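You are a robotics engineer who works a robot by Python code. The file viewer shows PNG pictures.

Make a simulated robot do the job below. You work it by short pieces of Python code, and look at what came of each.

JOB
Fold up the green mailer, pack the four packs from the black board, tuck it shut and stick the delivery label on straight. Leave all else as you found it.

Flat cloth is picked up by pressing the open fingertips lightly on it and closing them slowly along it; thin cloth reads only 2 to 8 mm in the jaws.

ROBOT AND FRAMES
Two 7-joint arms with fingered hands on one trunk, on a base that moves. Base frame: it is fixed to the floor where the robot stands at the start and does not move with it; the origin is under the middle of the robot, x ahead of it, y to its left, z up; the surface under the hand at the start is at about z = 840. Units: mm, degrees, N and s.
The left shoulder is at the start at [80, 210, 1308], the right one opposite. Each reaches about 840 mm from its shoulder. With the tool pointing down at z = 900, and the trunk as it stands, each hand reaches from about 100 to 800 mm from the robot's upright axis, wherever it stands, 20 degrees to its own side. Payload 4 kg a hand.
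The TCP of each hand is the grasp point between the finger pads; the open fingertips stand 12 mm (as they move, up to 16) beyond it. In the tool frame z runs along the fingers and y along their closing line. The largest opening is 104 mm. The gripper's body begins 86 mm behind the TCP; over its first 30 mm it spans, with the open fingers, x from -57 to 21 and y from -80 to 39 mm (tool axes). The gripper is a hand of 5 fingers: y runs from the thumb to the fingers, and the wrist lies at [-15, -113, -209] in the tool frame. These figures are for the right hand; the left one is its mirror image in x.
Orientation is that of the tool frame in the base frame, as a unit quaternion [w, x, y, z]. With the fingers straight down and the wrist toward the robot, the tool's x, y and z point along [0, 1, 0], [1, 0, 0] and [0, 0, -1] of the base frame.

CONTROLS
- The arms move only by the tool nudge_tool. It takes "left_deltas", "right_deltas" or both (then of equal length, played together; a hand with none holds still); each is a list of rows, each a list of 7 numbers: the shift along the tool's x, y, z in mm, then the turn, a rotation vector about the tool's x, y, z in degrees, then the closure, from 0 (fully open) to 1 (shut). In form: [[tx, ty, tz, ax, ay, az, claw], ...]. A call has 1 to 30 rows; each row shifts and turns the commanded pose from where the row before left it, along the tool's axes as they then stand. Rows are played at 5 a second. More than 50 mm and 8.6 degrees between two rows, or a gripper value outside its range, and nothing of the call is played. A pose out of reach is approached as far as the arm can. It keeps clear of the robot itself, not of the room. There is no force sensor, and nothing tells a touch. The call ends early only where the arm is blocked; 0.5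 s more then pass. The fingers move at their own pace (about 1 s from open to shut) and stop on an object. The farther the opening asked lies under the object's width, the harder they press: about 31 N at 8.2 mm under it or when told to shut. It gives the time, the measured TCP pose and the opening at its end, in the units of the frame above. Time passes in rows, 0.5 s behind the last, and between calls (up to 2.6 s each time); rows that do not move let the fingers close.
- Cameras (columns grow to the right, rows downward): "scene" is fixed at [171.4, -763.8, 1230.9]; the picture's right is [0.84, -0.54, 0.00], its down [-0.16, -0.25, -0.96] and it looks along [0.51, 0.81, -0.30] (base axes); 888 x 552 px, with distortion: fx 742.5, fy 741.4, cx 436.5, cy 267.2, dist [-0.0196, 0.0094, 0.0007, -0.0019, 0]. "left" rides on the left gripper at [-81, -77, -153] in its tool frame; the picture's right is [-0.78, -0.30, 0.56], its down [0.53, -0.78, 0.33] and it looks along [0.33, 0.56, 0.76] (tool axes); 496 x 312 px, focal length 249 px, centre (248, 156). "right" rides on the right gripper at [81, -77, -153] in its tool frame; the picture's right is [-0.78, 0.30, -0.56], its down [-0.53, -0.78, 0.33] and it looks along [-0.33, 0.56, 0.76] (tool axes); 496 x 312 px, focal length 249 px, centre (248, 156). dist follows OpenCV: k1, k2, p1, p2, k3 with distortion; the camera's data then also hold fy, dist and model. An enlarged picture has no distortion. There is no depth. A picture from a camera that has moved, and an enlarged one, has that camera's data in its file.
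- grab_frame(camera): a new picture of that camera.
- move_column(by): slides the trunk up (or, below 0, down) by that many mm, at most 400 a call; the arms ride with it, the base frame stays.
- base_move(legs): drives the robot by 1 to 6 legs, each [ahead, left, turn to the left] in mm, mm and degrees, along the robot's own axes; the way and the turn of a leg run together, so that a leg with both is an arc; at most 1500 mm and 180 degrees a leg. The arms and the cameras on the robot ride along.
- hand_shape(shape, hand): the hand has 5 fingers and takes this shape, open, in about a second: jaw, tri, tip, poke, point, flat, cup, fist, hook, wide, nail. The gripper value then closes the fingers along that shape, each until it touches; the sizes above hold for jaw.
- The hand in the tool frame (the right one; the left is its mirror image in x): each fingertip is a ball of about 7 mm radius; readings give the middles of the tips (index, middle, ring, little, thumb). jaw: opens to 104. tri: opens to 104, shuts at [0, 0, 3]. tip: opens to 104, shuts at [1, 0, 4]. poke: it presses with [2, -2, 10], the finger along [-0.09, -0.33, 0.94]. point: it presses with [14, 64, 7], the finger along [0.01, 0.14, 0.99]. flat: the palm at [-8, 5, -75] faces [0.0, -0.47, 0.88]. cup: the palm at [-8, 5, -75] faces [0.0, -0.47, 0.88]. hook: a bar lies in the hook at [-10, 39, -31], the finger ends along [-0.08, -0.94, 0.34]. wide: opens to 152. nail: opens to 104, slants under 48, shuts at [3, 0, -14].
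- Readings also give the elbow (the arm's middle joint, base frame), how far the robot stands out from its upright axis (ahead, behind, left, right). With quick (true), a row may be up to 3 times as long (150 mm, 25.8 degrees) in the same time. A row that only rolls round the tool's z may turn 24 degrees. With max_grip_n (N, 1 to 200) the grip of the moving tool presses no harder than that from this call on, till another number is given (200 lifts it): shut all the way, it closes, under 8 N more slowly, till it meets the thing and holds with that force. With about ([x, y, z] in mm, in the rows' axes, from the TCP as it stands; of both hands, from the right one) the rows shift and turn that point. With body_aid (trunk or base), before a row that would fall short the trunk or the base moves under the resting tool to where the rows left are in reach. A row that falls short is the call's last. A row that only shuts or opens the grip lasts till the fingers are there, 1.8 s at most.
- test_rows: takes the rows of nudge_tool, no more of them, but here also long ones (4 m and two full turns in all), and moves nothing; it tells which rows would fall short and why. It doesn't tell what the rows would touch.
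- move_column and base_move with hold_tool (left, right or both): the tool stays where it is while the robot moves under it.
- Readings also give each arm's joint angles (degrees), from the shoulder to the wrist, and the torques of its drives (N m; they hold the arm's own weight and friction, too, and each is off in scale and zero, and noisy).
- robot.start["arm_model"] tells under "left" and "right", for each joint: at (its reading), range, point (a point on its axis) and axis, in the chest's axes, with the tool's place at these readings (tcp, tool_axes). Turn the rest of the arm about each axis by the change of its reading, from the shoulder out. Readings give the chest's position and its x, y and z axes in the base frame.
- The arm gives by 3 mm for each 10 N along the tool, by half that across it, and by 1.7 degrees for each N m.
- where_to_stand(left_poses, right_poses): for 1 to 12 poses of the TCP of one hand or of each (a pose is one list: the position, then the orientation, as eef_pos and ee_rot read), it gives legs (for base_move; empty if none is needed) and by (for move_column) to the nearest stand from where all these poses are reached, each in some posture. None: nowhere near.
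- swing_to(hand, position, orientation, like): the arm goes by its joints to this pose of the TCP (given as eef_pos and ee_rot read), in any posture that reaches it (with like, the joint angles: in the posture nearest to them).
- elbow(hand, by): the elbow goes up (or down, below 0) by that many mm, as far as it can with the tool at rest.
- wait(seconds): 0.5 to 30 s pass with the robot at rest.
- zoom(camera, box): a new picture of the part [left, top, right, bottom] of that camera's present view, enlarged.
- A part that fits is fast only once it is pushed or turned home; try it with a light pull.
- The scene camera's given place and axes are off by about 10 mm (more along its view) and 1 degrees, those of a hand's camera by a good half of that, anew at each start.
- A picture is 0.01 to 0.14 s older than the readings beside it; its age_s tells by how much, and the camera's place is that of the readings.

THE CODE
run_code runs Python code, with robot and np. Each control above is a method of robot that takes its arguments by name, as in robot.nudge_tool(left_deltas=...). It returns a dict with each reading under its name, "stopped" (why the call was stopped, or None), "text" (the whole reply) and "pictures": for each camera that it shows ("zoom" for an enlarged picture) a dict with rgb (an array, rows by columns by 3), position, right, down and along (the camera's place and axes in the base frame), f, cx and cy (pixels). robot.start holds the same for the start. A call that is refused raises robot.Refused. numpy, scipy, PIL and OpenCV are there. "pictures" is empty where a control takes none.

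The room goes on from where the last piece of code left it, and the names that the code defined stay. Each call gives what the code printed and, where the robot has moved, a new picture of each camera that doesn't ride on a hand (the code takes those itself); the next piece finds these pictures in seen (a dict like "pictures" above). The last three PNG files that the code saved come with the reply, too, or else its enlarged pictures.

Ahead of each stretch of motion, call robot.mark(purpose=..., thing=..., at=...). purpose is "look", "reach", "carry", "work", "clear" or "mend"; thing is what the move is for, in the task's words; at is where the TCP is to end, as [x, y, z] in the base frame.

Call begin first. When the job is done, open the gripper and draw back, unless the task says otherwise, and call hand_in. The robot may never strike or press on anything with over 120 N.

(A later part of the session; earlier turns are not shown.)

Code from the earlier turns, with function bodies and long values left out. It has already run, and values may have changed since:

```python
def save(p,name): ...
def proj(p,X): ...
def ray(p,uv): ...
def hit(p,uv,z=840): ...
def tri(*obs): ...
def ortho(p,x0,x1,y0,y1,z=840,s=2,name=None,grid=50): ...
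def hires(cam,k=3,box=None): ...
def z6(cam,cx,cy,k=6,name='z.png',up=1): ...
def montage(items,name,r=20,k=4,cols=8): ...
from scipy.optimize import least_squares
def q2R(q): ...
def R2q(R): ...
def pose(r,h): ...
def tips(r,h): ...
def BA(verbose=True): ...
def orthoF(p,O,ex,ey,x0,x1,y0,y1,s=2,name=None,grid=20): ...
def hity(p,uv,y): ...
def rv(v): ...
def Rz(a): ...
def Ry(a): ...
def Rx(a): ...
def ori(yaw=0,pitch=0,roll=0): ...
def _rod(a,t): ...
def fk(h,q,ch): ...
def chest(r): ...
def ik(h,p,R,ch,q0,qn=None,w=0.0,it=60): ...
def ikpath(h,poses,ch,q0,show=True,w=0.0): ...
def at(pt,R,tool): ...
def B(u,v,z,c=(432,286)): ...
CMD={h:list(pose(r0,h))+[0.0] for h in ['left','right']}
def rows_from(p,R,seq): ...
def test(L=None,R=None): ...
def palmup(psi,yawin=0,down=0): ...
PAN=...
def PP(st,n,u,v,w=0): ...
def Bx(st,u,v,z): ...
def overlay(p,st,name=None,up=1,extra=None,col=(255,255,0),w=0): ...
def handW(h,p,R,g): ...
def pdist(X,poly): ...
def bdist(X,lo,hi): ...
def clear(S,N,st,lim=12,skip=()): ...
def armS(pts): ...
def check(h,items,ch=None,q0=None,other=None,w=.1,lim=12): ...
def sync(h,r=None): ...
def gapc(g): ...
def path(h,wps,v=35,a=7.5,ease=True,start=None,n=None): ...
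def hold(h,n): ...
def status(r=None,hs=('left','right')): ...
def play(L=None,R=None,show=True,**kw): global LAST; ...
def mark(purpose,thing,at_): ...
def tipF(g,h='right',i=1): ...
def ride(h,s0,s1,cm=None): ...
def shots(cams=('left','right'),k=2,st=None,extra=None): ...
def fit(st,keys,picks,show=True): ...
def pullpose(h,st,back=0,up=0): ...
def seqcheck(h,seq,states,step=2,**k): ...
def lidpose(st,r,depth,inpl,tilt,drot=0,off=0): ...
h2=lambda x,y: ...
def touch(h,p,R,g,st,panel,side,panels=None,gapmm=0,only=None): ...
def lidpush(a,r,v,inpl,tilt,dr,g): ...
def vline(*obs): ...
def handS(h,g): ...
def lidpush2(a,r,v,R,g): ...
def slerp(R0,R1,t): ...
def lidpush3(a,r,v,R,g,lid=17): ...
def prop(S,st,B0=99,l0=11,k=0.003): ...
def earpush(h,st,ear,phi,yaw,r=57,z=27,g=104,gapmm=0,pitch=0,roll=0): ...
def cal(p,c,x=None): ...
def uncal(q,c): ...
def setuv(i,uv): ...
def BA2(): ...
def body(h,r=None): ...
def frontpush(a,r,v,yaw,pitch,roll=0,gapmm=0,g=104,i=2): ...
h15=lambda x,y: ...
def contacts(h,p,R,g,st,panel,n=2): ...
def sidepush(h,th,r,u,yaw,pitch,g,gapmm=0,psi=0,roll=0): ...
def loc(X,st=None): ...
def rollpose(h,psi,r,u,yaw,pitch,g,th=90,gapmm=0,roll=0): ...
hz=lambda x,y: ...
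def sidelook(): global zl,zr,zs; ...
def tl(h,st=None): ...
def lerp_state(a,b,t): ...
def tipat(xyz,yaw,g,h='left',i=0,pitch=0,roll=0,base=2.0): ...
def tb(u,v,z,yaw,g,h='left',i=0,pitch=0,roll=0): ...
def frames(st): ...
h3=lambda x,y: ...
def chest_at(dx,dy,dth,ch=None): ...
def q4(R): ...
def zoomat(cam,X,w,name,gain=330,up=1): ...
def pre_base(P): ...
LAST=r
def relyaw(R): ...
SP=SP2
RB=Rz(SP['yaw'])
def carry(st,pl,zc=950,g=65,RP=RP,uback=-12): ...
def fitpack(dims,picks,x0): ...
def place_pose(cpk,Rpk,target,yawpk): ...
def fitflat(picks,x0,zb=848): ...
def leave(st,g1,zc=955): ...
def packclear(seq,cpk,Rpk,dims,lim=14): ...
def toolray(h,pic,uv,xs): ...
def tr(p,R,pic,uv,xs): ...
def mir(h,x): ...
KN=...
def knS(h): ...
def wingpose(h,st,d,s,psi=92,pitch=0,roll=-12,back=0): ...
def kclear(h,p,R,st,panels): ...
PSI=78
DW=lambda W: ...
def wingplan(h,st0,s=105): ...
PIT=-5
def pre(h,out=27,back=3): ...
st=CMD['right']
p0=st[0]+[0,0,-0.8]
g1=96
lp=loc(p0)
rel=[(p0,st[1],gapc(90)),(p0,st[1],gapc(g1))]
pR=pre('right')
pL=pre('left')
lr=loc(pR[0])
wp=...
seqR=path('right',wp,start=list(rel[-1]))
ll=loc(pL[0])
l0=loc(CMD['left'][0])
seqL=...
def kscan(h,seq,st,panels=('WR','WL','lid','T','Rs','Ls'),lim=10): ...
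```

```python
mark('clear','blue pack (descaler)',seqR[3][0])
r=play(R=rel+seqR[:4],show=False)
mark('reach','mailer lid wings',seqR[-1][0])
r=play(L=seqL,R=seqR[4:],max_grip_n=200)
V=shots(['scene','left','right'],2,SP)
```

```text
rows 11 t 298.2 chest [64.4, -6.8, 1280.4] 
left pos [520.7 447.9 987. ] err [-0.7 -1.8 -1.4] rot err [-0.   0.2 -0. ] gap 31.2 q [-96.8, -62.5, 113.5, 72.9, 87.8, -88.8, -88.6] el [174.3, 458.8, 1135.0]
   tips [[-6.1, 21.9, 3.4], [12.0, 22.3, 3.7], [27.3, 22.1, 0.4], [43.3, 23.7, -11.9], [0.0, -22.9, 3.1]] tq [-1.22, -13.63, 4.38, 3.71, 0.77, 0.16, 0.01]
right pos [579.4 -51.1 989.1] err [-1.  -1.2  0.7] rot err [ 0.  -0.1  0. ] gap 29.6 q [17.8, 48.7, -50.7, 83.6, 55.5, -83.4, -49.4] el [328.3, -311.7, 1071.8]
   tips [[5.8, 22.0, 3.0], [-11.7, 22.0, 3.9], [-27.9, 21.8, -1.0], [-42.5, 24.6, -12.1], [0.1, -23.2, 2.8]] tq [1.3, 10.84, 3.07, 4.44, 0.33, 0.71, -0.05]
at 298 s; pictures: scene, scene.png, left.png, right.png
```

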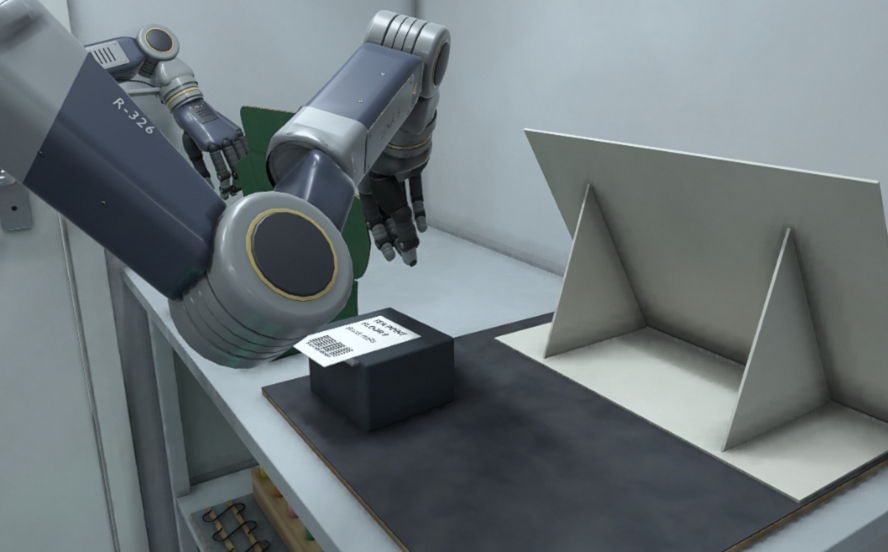

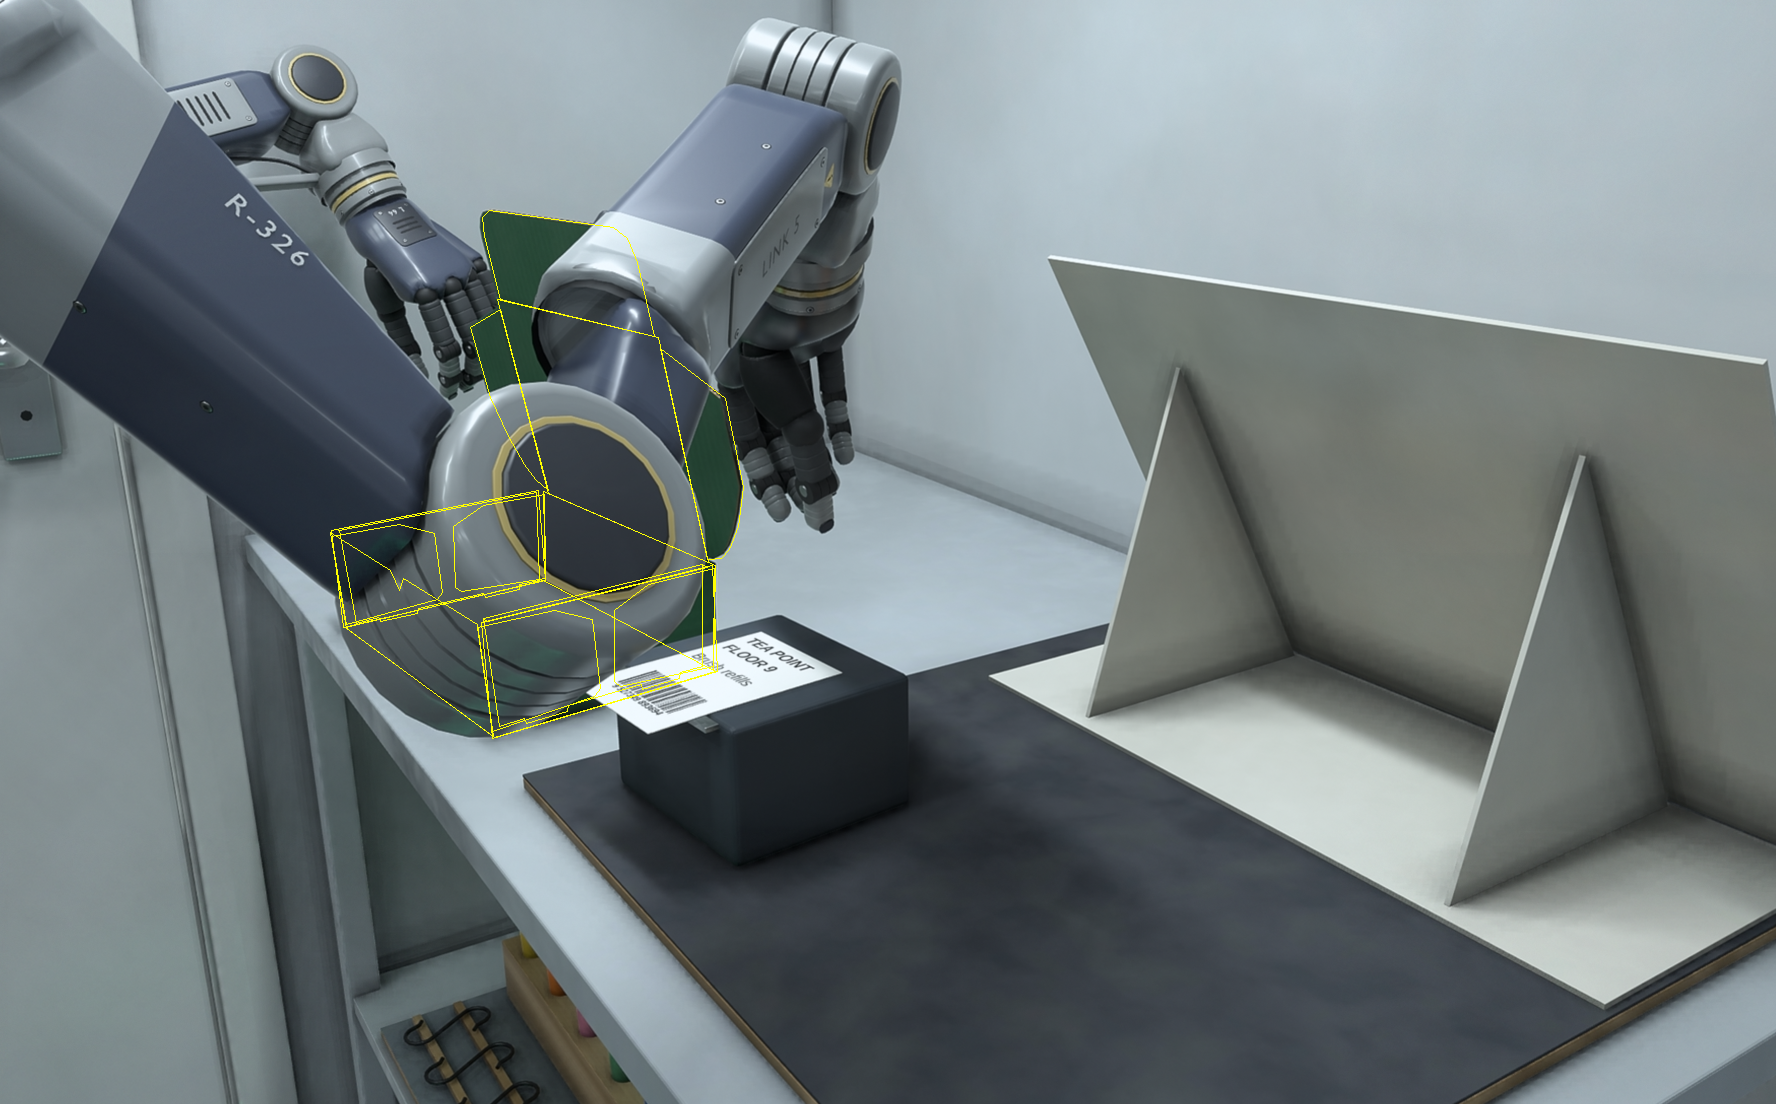

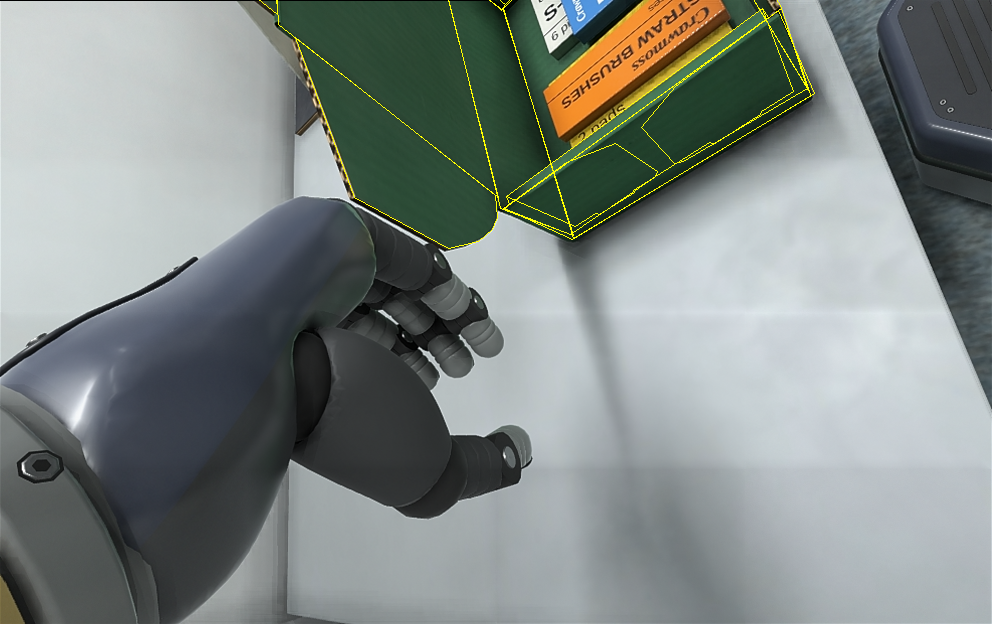

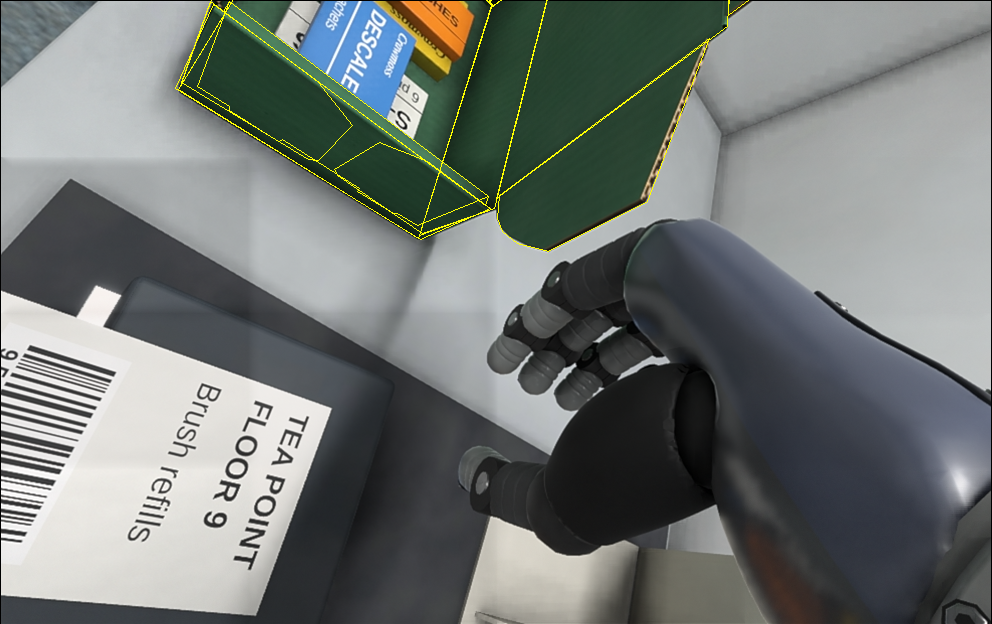

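```python
def knW(h):
    S_,N_=knS(h);p,R=pose(LAST,h);return np.c_[S_[:,:3]@R.T+p,S_[:,3]][[0,6,12,17,18,24,30,35]]
zl=zoomat('left',PP(SP,'WL',245,165),170,'a.png',up=2);zr=zoomat('right',PP(SP,'WR',245,-165),170,'b.png',up=2)
def ov(z,name,st,extra=None,up=2,gain=330):
    q=dict(z);q['rgb']=np.clip((z['rgb']/255.)**0.7*gain,0,255).astype('uint8');overlay(q,st,name,up=up,extra=extra)
ov(zl,'a.png',SP,knW('left'));ov(zr,'b.png',SP,knW('right'))
zs=zoomat('scene',PP(SP,'WL',255,190),100,'c.png');ov(zs,'c.png',SP,knW('left'),up=1)
```

```text
at 298 s; pictures: a.png, b.png, c.png
```

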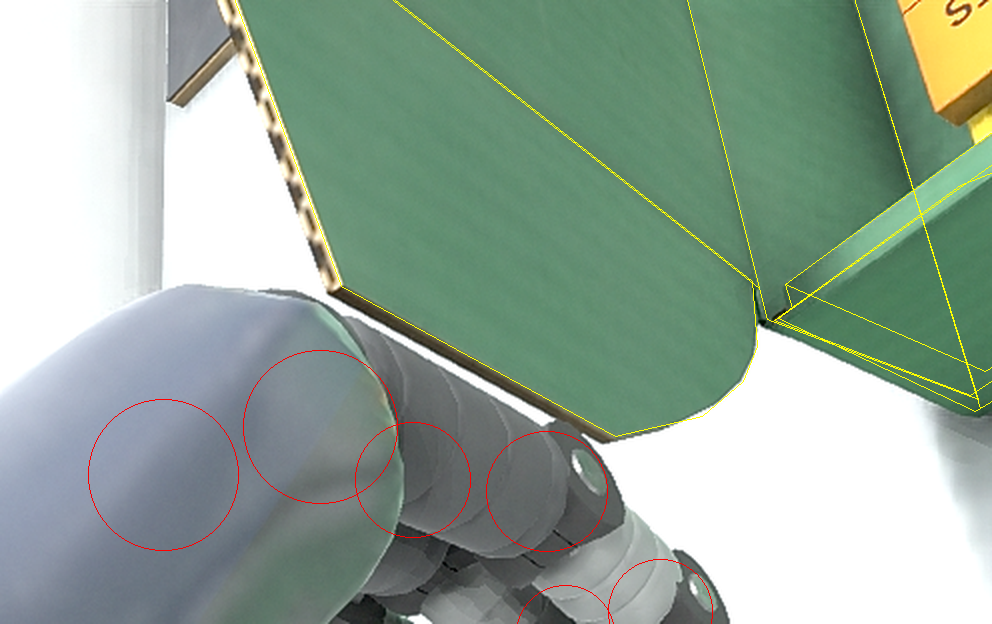

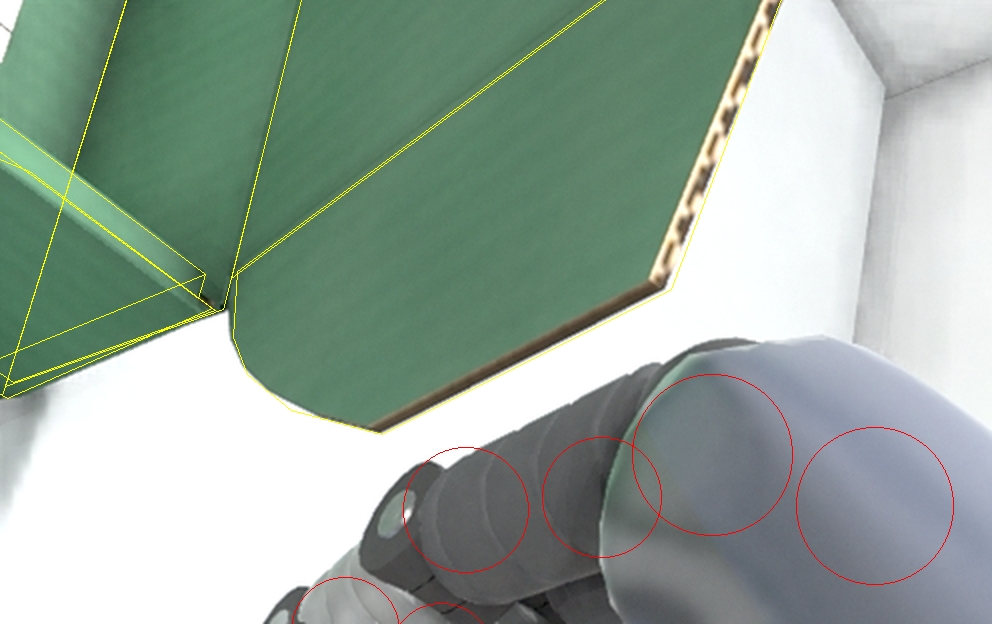

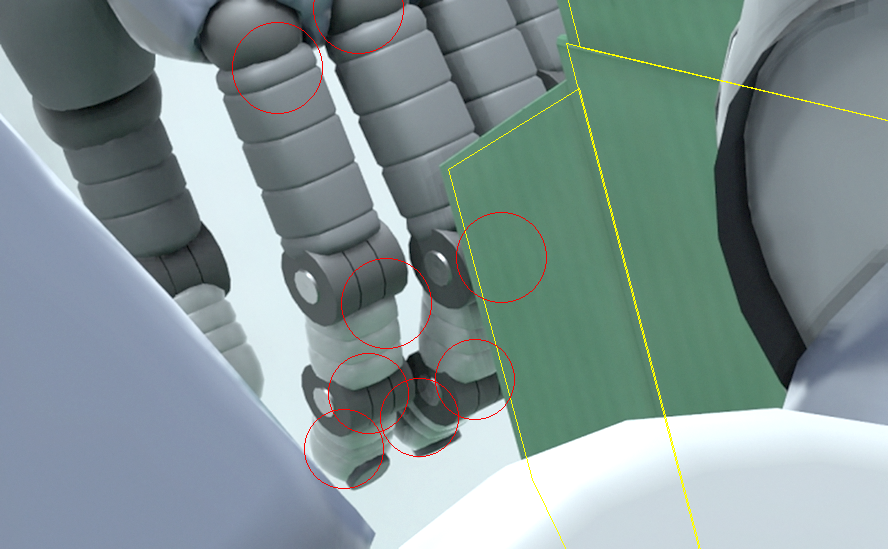

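```python
pl,Rl=pose(LAST,'left');pr,Rr_=pose(LAST,'right')
for nm,a,b in [('PIP',(305,287),(588,472)),('DIP',(321,402),(700,585))]:
    X,e=tri((zs,a),(zl,b));print(nm,(Rl.T@(X-pl)).round(1),e)
print('tip',proj(zs,pl+Rl@np.array(LAST['left_fingertips'][0])),proj(V['left'],pl+Rl@np.array(LAST['left_fingertips'][0])),proj(V['right'],pr+Rr_@np.array(LAST['right_fingertips'][0])))
for xs in (-15,-17,-19):
    print(xs,'idx',tr(pl,Rl,zs,(305,287),xs),'mid',tr(pl,Rl,zs,(437,265),xs+18),'midDIP',tr(pl,Rl,zs,(432,390),xs+18),'| cam L',tr(pl,Rl,zl,(588,472),xs),'R',tr(pr,Rr_,zr,(396,514),-xs))
pk=[('WL',(277.5,176,1.5),zl,(341,286)),('WL',(220,176,1.5),zl,(612,437)),('WR',(277.5,-176,1.5),zr,(652,281)),('WR',(220,-176,1.5),zr,(369,427)),('WL',(277.5,176,1.5),zs,(443,167)),('WL',(299.5,112,1.5),zs,(570,82)),
    ('Lo',(80.5,197,-1.5),zl,(764,325)),('Ro',(80.5,-197,-1.5),zr,(224,311))]
SQ=fit(dict(SP,WL=0),['x','y','yaw','lid','WL','WR'],pk)
SQ2=fit(dict(SP,WL=0),['lid','WL','WR'],pk[:4])
for s_ in (SP,SQ,SQ2): print(PP(s_,'WL',257,176).round(1),PP(s_,'WR',257,-176).round(1))
```

```text
PIP [-16.6 -21.1  -5.1] [np.float64(34.0), np.float64(34.0)]
DIP [-15.3 -42.3  22.1] [np.float64(41.6), np.float64(41.6)]
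tip [343.40974323 448.8091354 ] [491.33081515 341.54187807] [508.96256048 352.97824996]
-15 idx [-15.   35.2 -34.5] mid [  3.   49.8 -34.9] midDIP [ 3.  39.9 -8.6] | cam L [-15.    7.6 146.7] R [ 15.  -37.8 -94.1]
-17 idx [-17.   38.3 -35.8] mid [  1.   52.8 -36.3] midDIP [  1.   42.9 -10. ] | cam L [-17.    4.8 137.4] R [ 17.  -39.  -95.8]
-19 idx [-19.   41.4 -37.2] mid [ -1.   55.7 -37.6] midDIP [ -1.   45.8 -11.4] | cam L [-19.    2.  128.2] R [ 19.  -40.1 -97.4]
{'x': 500.26, 'y': 185.42, 'yaw': 31.94, 'lid': -15.24, 'WL': -12.71, 'WR': 6.87} res mm [ 30.6  81.   69.   89.3  17.    6.1 129.4  79.1]
{'lid': 14.82, 'WL': 16.86, 'WR': -38.85} res mm [ 57.8 112.9  75.6  75.4]
[ 535.1  375.3 1017.6] [ 576.3   25.7 1017.6]
[ 520.   403.3 1008.8] [ 687.7   95.4 1016. ]
[ 516.8  370.3 1014. ] [ 613.3   44.3 1025. ]
at 298 s; pictures: none, as the robot has not moved
```

```python
def hh(uv): return ((uv[0]+.5)/2-.5,(uv[1]+.5)/2-.5)
for nm,a,b in [('PIP',(305,287),(588,472)),('DIP',(321,402),(700,585))]:
    X,e=tri((zs,a),(zl,hh(b)));print(nm,(Rl.T@(X-pl)).round(1),e)
for xs in (-14,-16,-18):
    print(xs,'cam L',tr(pl,Rl,zl,hh((588,472)),xs),'R',tr(pr,Rr_,zr,hh((396,514)),-xs))
pk=[('WL',(277.5,176,1.5),zl,hh((341,286))),('WL',(220,176,1.5),zl,hh((612,437))),('WR',(277.5,-176,1.5),zr,hh((652,281))),('WR',(220,-176,1.5),zr,hh((369,427))),('WL',(277.5,176,1.5),zs,(443,167)),('WL',(299.5,112,1.5),zs,(570,82)),
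    ('Lo',(80.5,197,-1.5),zl,hh((764,325))),('Ro',(80.5,-197,-1.5),zr,hh((224,311)))]
SQ=fit(dict(SP,WL=0),['x','y','yaw','lid','WL','WR'],pk)
SQ2=fit(dict(SP,WL=0),['x','y','yaw','lid'],pk)
for s_ in (SP,SQ,SQ2): print(PP(s_,'WL',257,176).round(1),PP(s_,'WR',257,-176).round(1))
```

```text
PIP [-16.2  37.5 -35.6] [np.float64(0.3), np.float64(0.3)]
DIP [-14.4  31.7 -11.6] [np.float64(0.5), np.float64(0.5)]
-14 cam L [-14.   41.2 -32.3] R [ 14.   39.9 -27.3]
-16 cam L [-16.   37.4 -36. ] R [ 16.   36.6 -30.8]
-18 cam L [-18.   33.7 -39.7] R [ 18.   33.2 -34.3]
{'x': 493.32, 'y': 193.31, 'yaw': 6.8, 'lid': 15.12, 'WL': -0.65, 'WR': 2.04} res mm [0.6 0.7 0.5 0.2 1.1 1.8 2.3 2.1]
{'x': 493.08, 'y': 193.69, 'yaw': 6.35, 'lid': 15.4} res mm [0.9 0.8 0.6 0.7 1.3 2.  1.9 2.4]
[ 535.1  375.3 1017.6] [ 576.3   25.7 1017.6]
[ 536.6  375.7 1017.5] [ 575.3   25.9 1016.9]
[ 536.6  375.6 1017.3] [ 575.5   25.8 1017.3]
at 298 s; pictures: none, as the robot has not moved
```

```python
SP=dict(SQ2,WL=0,WR=0);RB=Rz(SP['yaw'])
KN['idx']=[(9,27,-76),(8.5,37.5,-35),(7,31.7,-11.6),(6,22,3.5)];KN['mid']=[(-9,30,-80),(-9.5,51,-35.5),(-10.5,41,-9.5),(-11.5,22.2,3.8)];KN['ring']=[(-27,26,-82),(-27.5,44,-38),(-27.5,35,-13),(-27.5,22,0)]
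def knS(h):
    S=[];N=[]
    for n,P_ in KN.items():
        for j in range(3):
            for s in np.linspace(0,1,6): S.append(np.r_[mir(h,np.array(P_[j])*(1-s)+np.array(P_[j+1])*s),7.5]);N.append(n+str(j))
    return np.array(S),N
def wingpose(h,st,d,s,psi=92,pitch=0,roll=-12,back=0):
    sg=1 if h=='right' else -1;n='WR' if h=='right' else 'WL'
    M=PP(st,n,152+s,-sg*(112+d),-(1.5+7.5+back));R=Rz(st['yaw'])@ori(sg*psi,pitch,sg*roll)
    return M-R@mir(h,KN['mid'][1]),R,gapc(30)
PS=lambda W: np.interp(W,[0,12,55,95],[99,99,78,78])
RO=lambda W: np.interp(W,[0,55,95],[-17,-14,-14])
for W in (0,5,10,15,20,30,40,50,55,60,65,70):
    st=dict(SP,WR=W,WL=W);row=[]
    for d in (56,53,50,47,44,41):
        p,R,c=wingpose('right',st,d,105,PS(W),PIT,RO(W));k=kclear('right',p,R,st,['WR']);row.append(f"d{d}: i{k['WR','idx']:.1f} m{k['WR','mid']:.1f}")
    print(W,' | '.join(row))
for h in ('right','left'):
    it=[]
    for W in (0,15,30,50,70,92):
        st=dict(SP,WR=W,WL=W);p,R,c=wingpose(h,st,50,105,PS(W),PIT,RO(W));it.append((str(W),p,R,30,st))
    o=check(h,it,w=.0001,lim=12)
```

```text
0 d56: i2.1 m-0.9 | d53: i-0.3 m-0.9 | d50: i-2.1 m-0.9 | d47: i-3.8 m-0.9 | d44: i-5.7 m-0.9 | d41: i-7.1 m-0.9
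5 d56: i2.6 m-0.1 | d53: i-0.1 m-0.1 | d50: i-2.5 m-0.1 | d47: i-4.4 m-0.1 | d44: i-6.4 m-0.1 | d41: i-7.5 m-0.1
10 d56: i3.3 m-0.0 | d53: i0.4 m-0.0 | d50: i-2.5 m0.0 | d47: i-4.8 m0.0 | d44: i-6.7 m0.0 | d41: i-7.5 m-0.0
15 d56: i3.8 m-0.0 | d53: i0.9 m-0.0 | d50: i-2.1 m-0.0 | d47: i-5.0 m-0.0 | d44: i-7.1 m-0.0 | d41: i-7.5 m-0.0
20 d56: i4.3 m0.0 | d53: i1.3 m-0.0 | d50: i-1.7 m-0.0 | d47: i-4.7 m-0.0 | d44: i-7.4 m-0.0 | d41: i-7.5 m0.0
30 d56: i5.2 m-0.0 | d53: i2.2 m-0.0 | d50: i-0.8 m0.0 | d47: i-3.8 m-0.0 | d44: i-6.8 m-0.0 | d41: i-7.5 m-0.0
40 d56: i6.0 m-0.0 | d53: i3.0 m-0.0 | d50: i-0.0 m-0.0 | d47: i-3.0 m0.0 | d44: i-5.9 m-0.0 | d41: i-6.9 m0.0
50 d56: i6.7 m0.0 | d53: i3.8 m-0.0 | d50: i0.9 m-0.0 | d47: i-1.9 m-0.0 | d44: i-4.2 m0.0 | d41: i-4.9 m0.0
55 d56: i7.1 m0.0 | d53: i4.2 m-0.0 | d50: i1.4 m0.0 | d47: i-1.2 m0.0 | d44: i-3.3 m-0.0 | d41: i-3.9 m-0.0
60 d56: i8.0 m-0.0 | d53: i5.2 m0.0 | d50: i2.6 m-0.0 | d47: i0.3 m0.0 | d44: i-1.4 m-0.0 | d41: i-1.9 m0.0
65 d56: i8.8 m0.0 | d53: i6.2 m-0.0 | d50: i3.9 m0.0 | d47: i1.8 m-0.0 | d44: i0.4 m0.0 | d41: i0.0 m-0.0
70 d56: i9.8 m0.0 | d53: i7.3 m-0.0 | d50: i5.2 m0.0 | d47: i3.4 m-0.0 | d44: i2.3 m0.0 | d41: i2.0 m0.0
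0        [ 11  54 -50  72  65 -82 -72]  el [ 355 -291 1092] wr [ 574 -116 1200] ['WR:idx -6'] 
15       [ 12  51 -50  76  63 -83 -69]  el [ 346 -294 1083] wr [ 560 -117 1198] ['WR:idx -8'] 
30       [ 14  47 -51  83  57 -83 -59]  el [ 329 -296 1067] wr [ 530 -113 1196] ['WR:idx -6'] 
50       [ 14  42 -52  91  48 -83 -45]  el [ 311 -291 1050] wr [ 492  -99 1194] ['WR:idx -5'] 
70       [ 12  40 -52  94  44 -83 -40]  el [ 305 -284 1043] wr [ 474  -85 1192] ['WR:idx -0'] 
92       [  9  40 -53  94  42 -83 -37]  el [ 307 -275 1042] wr [ 466  -67 1190] ['WR:idx 6'] 
0        [-105  -64  114   67   92  -93 -108]  el [ 215  458 1141] wr [ 504  514 1200] ['WL:idx -6'] 
15       [-102  -63  113   70   91  -93 -106]  el [ 201  458 1136] wr [ 490  512 1198] ['WL:idx -8'] 
30       [-97 -60 112  78  88 -91 -97]  el [ 174  453 1122] wr [ 462  501 1196] ['WL:idx -6'] 
50       [-90 -55 110  88  84 -88 -85]  el [ 143  442 1104] wr [ 428  479 1194] ['WL:idx -5'] 
70       [-87 -53 108  94  82 -87 -81]  el [ 130  434 1095] wr [ 413  461 1192] ['WL:idx -0'] 
92       [-86 -51 107  97  80 -87 -78]  el [ 127  429 1089] wr [ 409  442 1191] ['WL:idx 6']
at 298 s; pictures: none, as the robot has not moved
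```

```python
PS=lambda W: np.interp(W,[0,12,55,95],[96,96,78,78])
RO=lambda W: np.interp(W,[0,55,95],[-19,-15,-15])
DW=lambda W: np.interp(W,[0,10,20,30,40,50,55,60,70,90],[53,52.5,51,50,49.3,48.3,47.5,46,45,43])
def wp_(h,W,st=None,d=None,back=0,psi=None,s=105,lid=None):
    st=dict(st or SP,WR=W,WL=W)
    if lid is not None: st['lid']=lid
    return wingpose(h,st,d or DW(W),s,psi or PS(W),PIT,RO(W),back)
SEQ={}
for h in ('left','right'):
    SEQ[h]=path(h,[wp_(h,0,d=66,back=4,psi=93)+(7,),wp_(h,0,d=57,back=1.5)+(5,),wp_(h,6)+(4,),wp_(h,15)+(5,),wp_(h,28)+(5,)],a=6,n=13)
    for i,(p_,R_,c_) in enumerate(SEQ[h][:6]):
        k=kclear(h,p_,R_,SP,['WR','WL']);print(h,i,{f:round(min(k['WR',f],k['WL',f]),1) for f in KN})
print(robot.test_rows(left_deltas=rows_from(*CMD['left'][:2],SEQ['left']),right_deltas=rows_from(*CMD['right'][:2],SEQ['right']))['text'])
mark('work','mailer lid wings',SEQ['right'][-1][0])
r=play(L=SEQ['left'],R=SEQ['right'])
ST=dict(SP,WR=28,WL=28)
V=shots(['scene','left','right'],2,ST)
```

```text
left 0 {'idx': np.float64(25.0), 'mid': np.float64(14.9), 'ring': np.float64(31.6), 'lit': np.float64(47.9)}
left 1 {'idx': np.float64(20.9), 'mid': np.float64(11.6), 'ring': np.float64(29.1), 'lit': np.float64(45.6)}
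left 2 {'idx': np.float64(16.0), 'mid': np.float64(8.2), 'ring': np.float64(26.5), 'lit': np.float64(43.0)}
left 3 {'idx': np.float64(11.3), 'mid': np.float64(5.4), 'ring': np.float64(24.2), 'lit': np.float64(40.5)}
left 4 {'idx': np.float64(6.6), 'mid': np.float64(2.4), 'ring': np.float64(20.9), 'lit': np.float64(37.5)}
left 5 {'idx': np.float64(2.0), 'mid': np.float64(-0.4), 'ring': np.float64(18.1), 'lit': np.float64(35.3)}
right 0 {'idx': np.float64(24.6), 'mid': np.float64(15.8), 'ring': np.float64(32.9), 'lit': np.float64(49.4)}
right 1 {'idx': np.float64(20.6), 'mid': np.float64(12.1), 'ring': np.float64(29.9), 'lit': np.float64(46.4)}
right 2 {'idx': np.float64(15.6), 'mid': np.float64(8.2), 'ring': np.float64(26.7), 'lit': np.float64(43.2)}
right 3 {'idx': np.float64(10.7), 'mid': np.float64(5.1), 'ring': np.float64(23.8), 'lit': np.float64(40.2)}
right 4 {'idx': np.float64(5.4), 'mid': np.float64(1.8), 'ring': np.float64(20.2), 'lit': np.float64(36.9)}
right 5 {'idx': np.float64(1.7), 'mid': np.float64(-0.5), 'ring': np.float64(17.9), 'lit': np.float64(35.1)}
every row is in reach
left fingertips at the last pose, as now bent (base frame): [[515.0, 390.0, 974.0], [531.0, 392.0, 979.0], [545.0, 393.0, 987.0], [558.0, 391.0, 1003.0], [514.0, 435.0, 980.0]]
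right fingertips at the last pose, as now bent (base frame): [[557.0, 7.0, 974.0], [574.0, 9.0, 979.0], [589.0, 10.0, 988.0], [599.0, 15.0, 1004.0], [566.0, -37.0, 981.0]]
rows 13 t 301.2 chest [62.7, -8.0, 1279.3] 
left pos [515.8 410.4 981.3] err [-0.6 -1.7 -0.5] rot err [-0.1 -0.1 -0.2] gap 32.0 q [-95.3, -58.7, 112.3, 79.6, 87.8, -89.7, -97.1] el [166.7, 448.8, 1113.9]
   tips [[-5.4, 21.3, 3.4], [12.0, 22.3, 3.7], [27.3, 22.1, 0.4], [43.3, 23.7, -11.9], [0.0, -22.9, 3.1]] tq [-1.75, -11.5, 3.5, 4.08, 0.9, 0.06, 0.01]
right pos [563.9 -14.1 981.3] err [ 0.1  0.1 -0.5] rot err [ 0.1 -0.1  0.2] gap 29.9 q [15.2, 46.9, -52.5, 85.4, 56.0, -81.0, -57.4] el [326.3, -305.2, 1065.3]
   tips [[5.8, 22.0, 3.0], [-11.7, 22.0, 3.9], [-27.9, 21.8, -1.0], [-42.5, 24.6, -12.1], [0.1, -23.2, 2.8]] tq [0.55, 10.6, 2.91, 4.01, 0.61, 0.56, -0.09]
at 301 s; pictures: scene, scene.png, left.png, right.png
```

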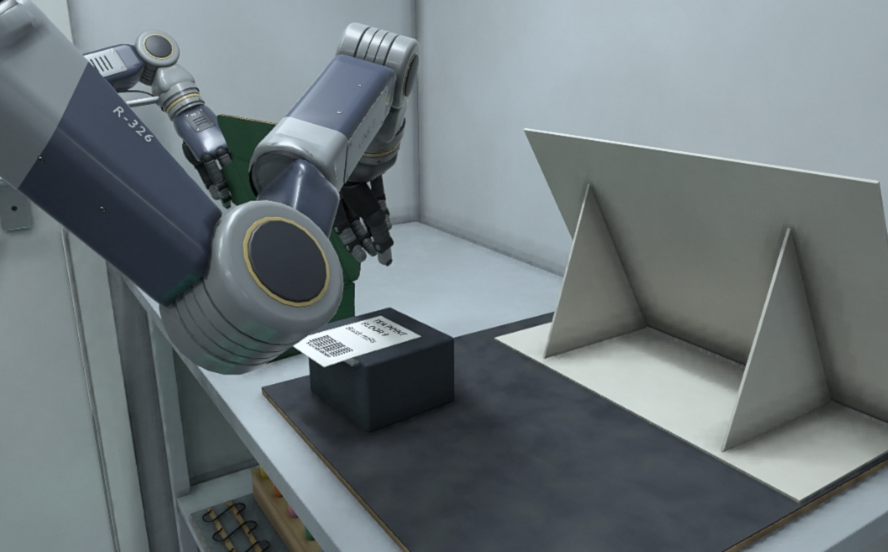

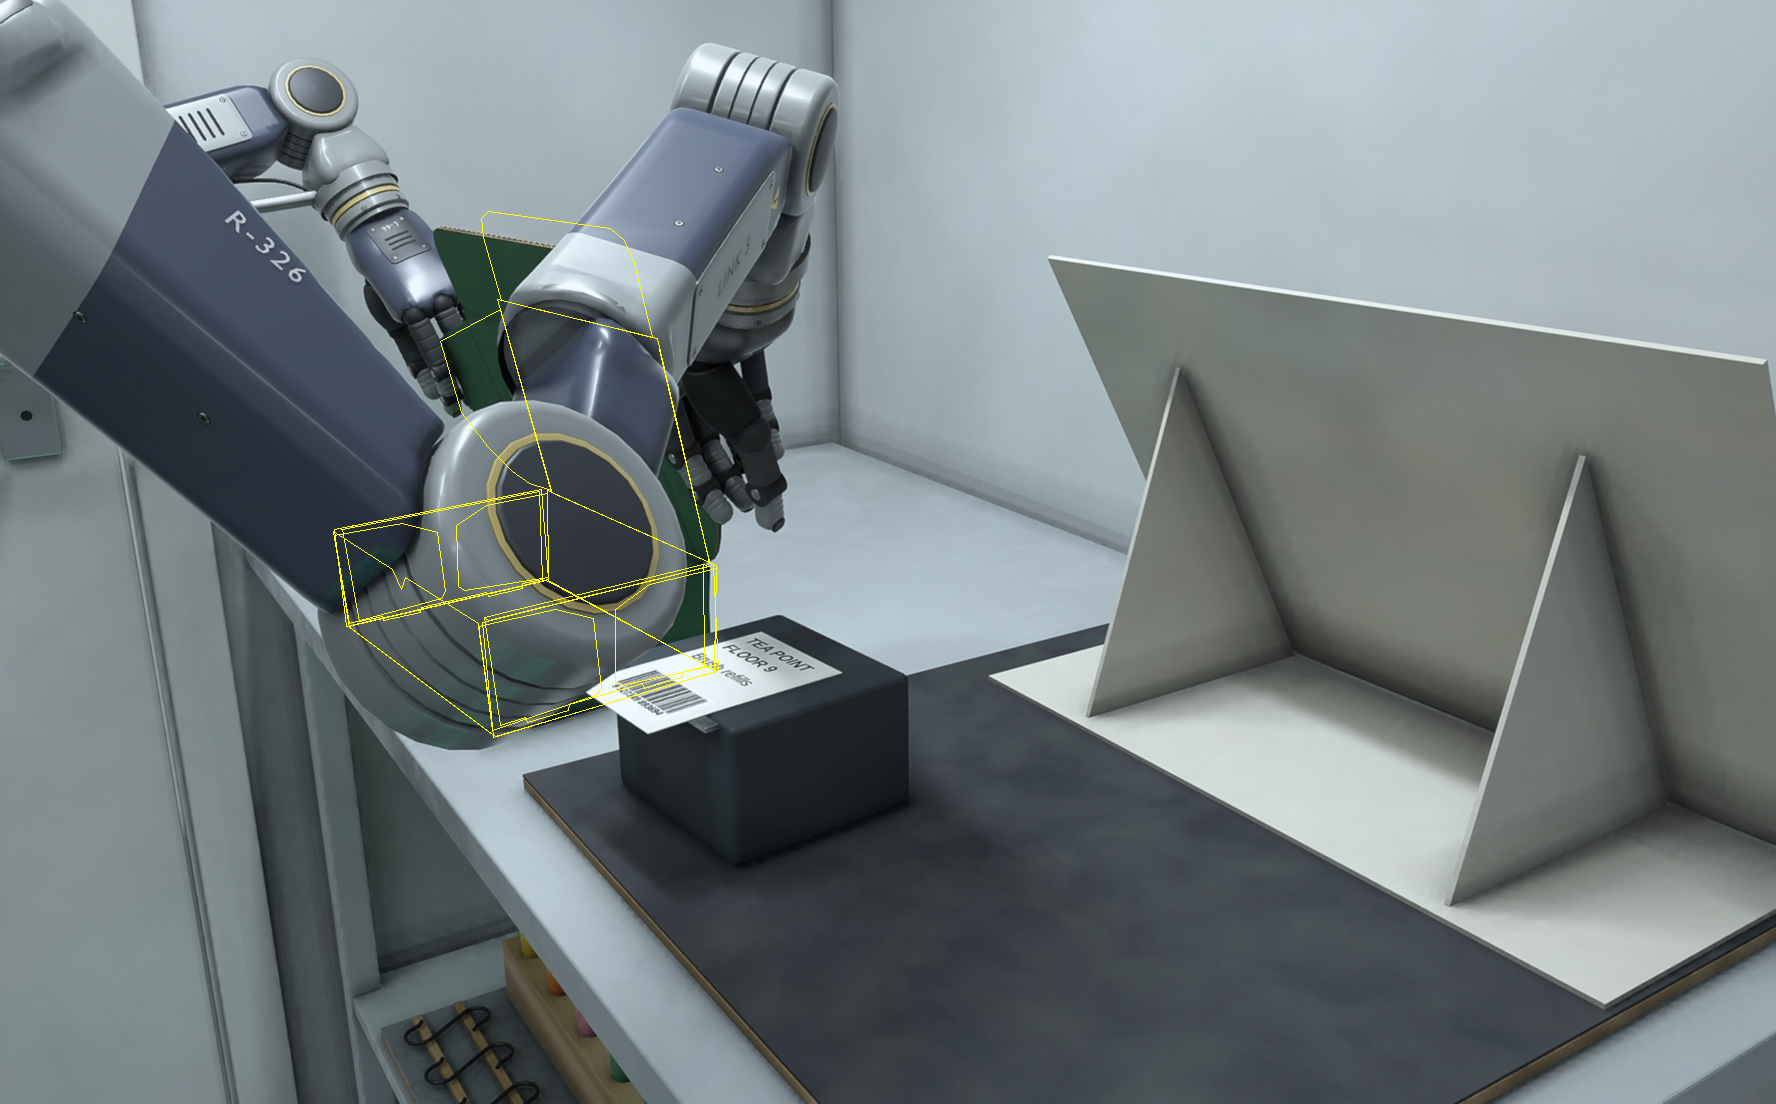

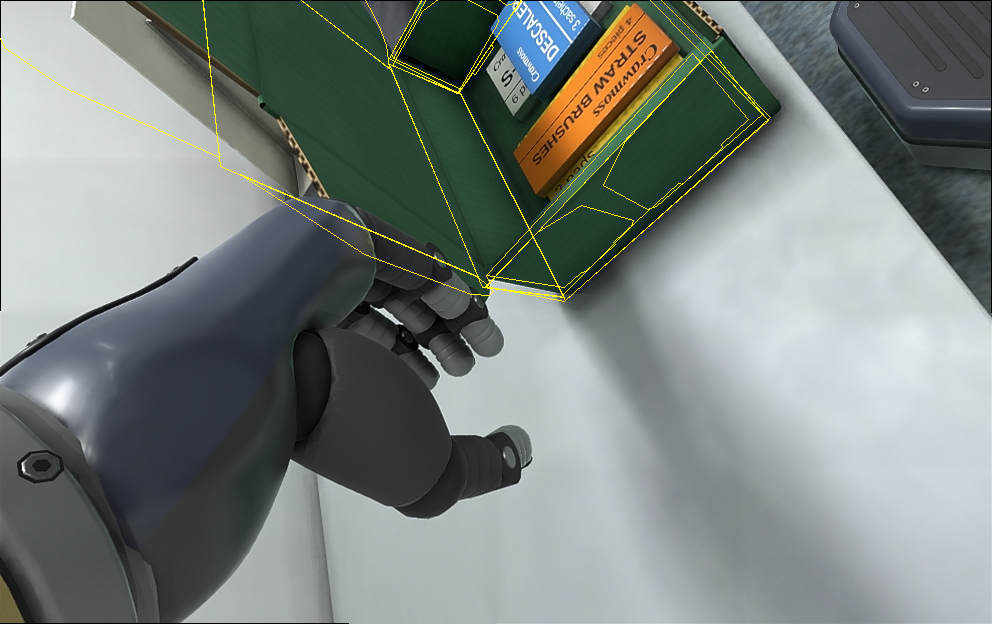

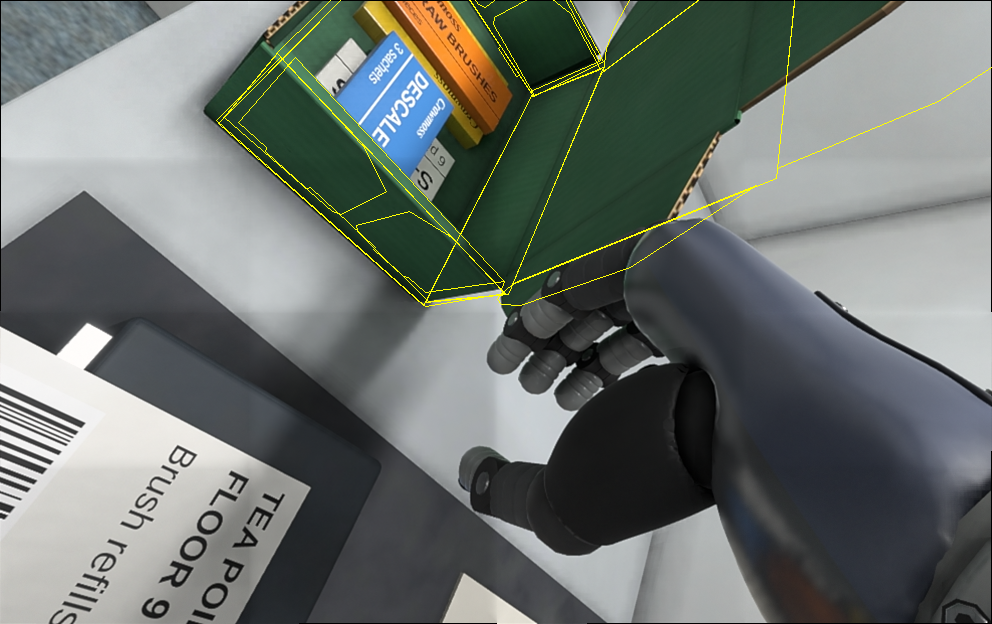

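```python
L_,Rr,S=V['left'],V['right'],V['scene']
zl=zoomat('left',PP(ST,'WL',245,150)+[-10,0,0],200,'a.png',up=2);zr=zoomat('right',PP(ST,'WR',245,-150)+[-10,0,0],200,'b.png',up=2)
zs=zoomat('scene',PP(SP,'WL',255,170)+[-25,0,0],100,'c.png')
```

```text
at 301 s; pictures: a.png, b.png, c.png
```

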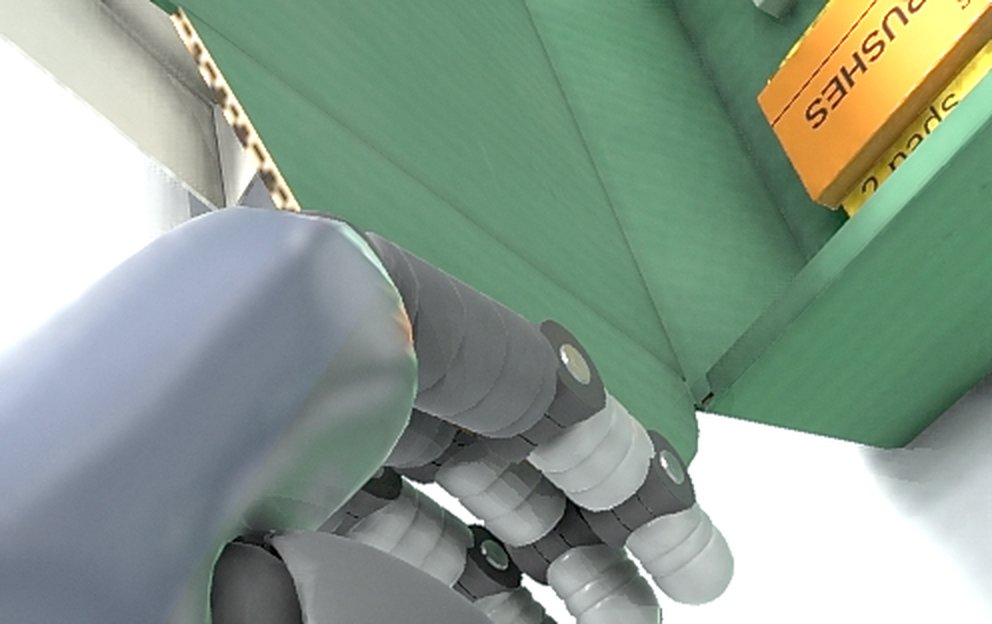

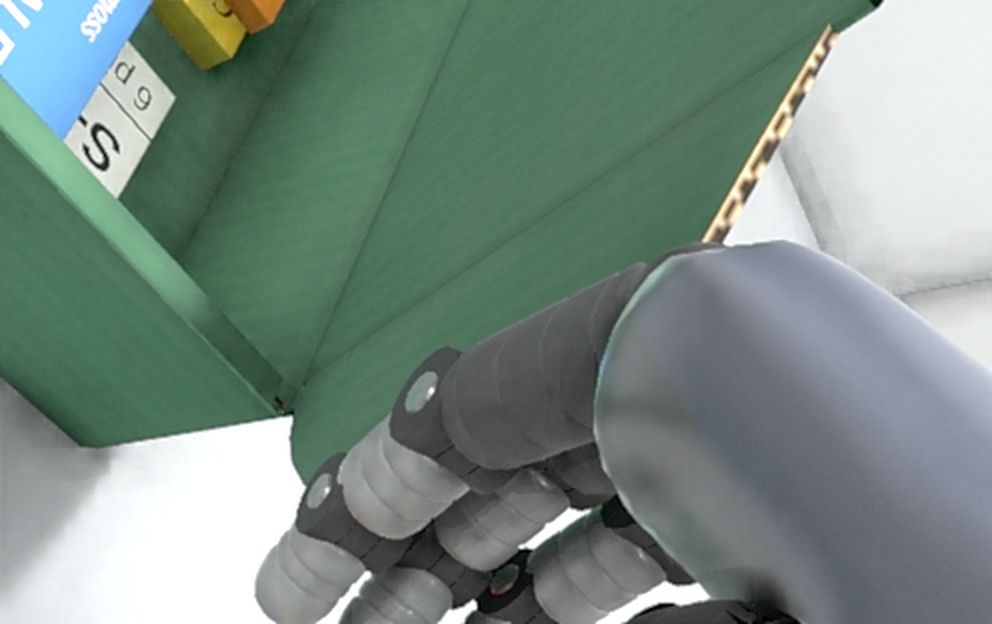

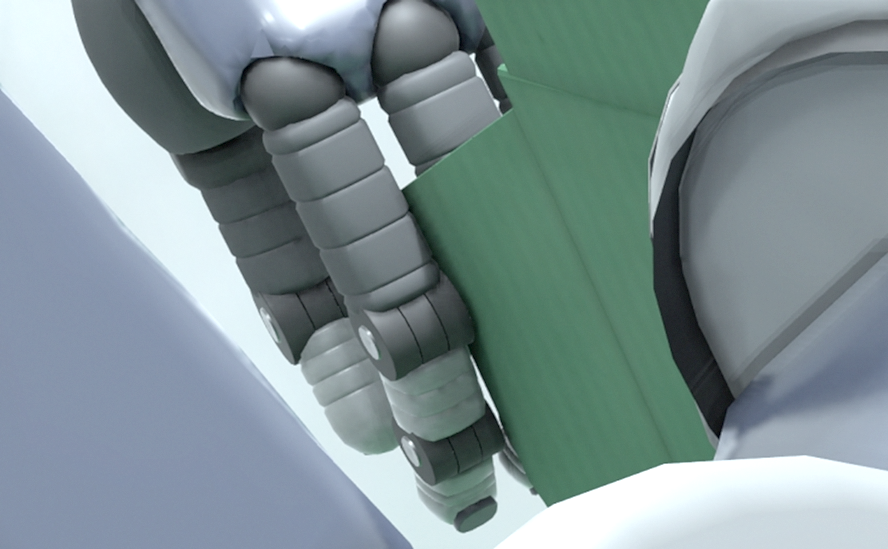

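```python
def fitl(st,keys,picks,lines=(),show=True):
    "lines: (panel,a,b,pic,uv): uv lies on the model line a-b"
    def res(x):
        s=dict(st,**dict(zip(keys,x)));T=frames(s);o=[]
        W=lambda n,c:T[n][0]@np.array(list(c)+[1.5]*(3-len(c)),float)+T[n][1]
        for n,c,p,uv in picks:
            X=W(n,c);o+=list((proj(p,X)-uv)*np.linalg.norm(X-p['position'])/p['f'])
        for n,a,b,p,uv in lines:
            A,B=W(n,a),W(n,b);d=ray(p,uv);m=np.cross(B-A,d);o.append((A-p['position'])@m/np.linalg.norm(m))
        return np.r_[o,0.01*(x-x0)]
    x0=np.array([st.get(k,0.) for k in keys],float)
    s=least_squares(res,x0);out=dict(st,**{k:round(float(v),2) for k,v in zip(keys,s.x)});n=2*len(picks)
    if show: print({k:out[k] for k in keys},'res',np.linalg.norm(s.fun[:n].reshape(-1,2),axis=1).round(1),s.fun[n:n+len(lines)].round(1))
    return out
pk=[('WL',(277.5,176,1.5),zs,(403,190)),('WL',(299.5,112,1.5),zs,(512,110)),('WL',(299.5,112,1.5),zl,hh((181,8))),('WR',(299.5,-112,1.5),zr,hh((829,26))),
    ('Lo',(80.5,197,-1.5),zl,hh((697,411))),('Ro',(80.5,-197,-1.5),zr,hh((292,414))),('Lo',(-80.5,123,-1.5),L_,(781,110)),('Ro',(-80.5,-123,-1.5),Rr,(205,110)),('Lo',(80.5,123,-1.5),zl,hh((900,448))),('Ro',(80.5,-123,-1.5),zr,hh((85,447)))]
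ln=[('WL',(299.5,112,1.5),(277.5,176,1.5),zl,hh((300,208))),('WR',(299.5,-112,1.5),(277.5,-176,1.5),zr,hh((703,242))),('WL',(220,176,1.5),(277.5,176,1.5),zs,(548,505)),('T',(374,87,1.5),(374,-87,1.5),S,(500,238))]
ST=fitl(dict(SP,WL=3,WR=3,lid=25),['x','y','yaw','lid','WL','WR'],pk,ln)
def knloc(h,st):
    p,R=pose(LAST,h);n='WR' if h=='right' else 'WL';T=frames(st)[n]
    return {f:(T[0].T@(p+R@mir(h,KN[f][1])-T[1])-[152,0,0]).round(1).tolist() for f in ('idx','mid')}
print(knloc('left',ST),knloc('right',ST))
ov(zl,'a.png',ST);ov(zr,'b.png',ST);ov(zs,'c.png',ST,knW('left'),up=1)
```

```text
{'x': 486.62, 'y': 192.43, 'yaw': 6.25, 'lid': 23.61, 'WL': 1.71, 'WR': 1.71} res [0.6 1.3 2.3 1.9 2.8 2.8 1.5 2.4 2.2 1.5] [-1.7 -0.   0.4 -0.7]
{'idx': [105.5, 173.3, 11.8], 'mid': [104.0, 159.5, -5.9]} {'idx': [105.0, -173.6, 10.5], 'mid': [103.5, -159.7, -7.1]}
at 301 s; pictures: a.png, b.png, c.png
```

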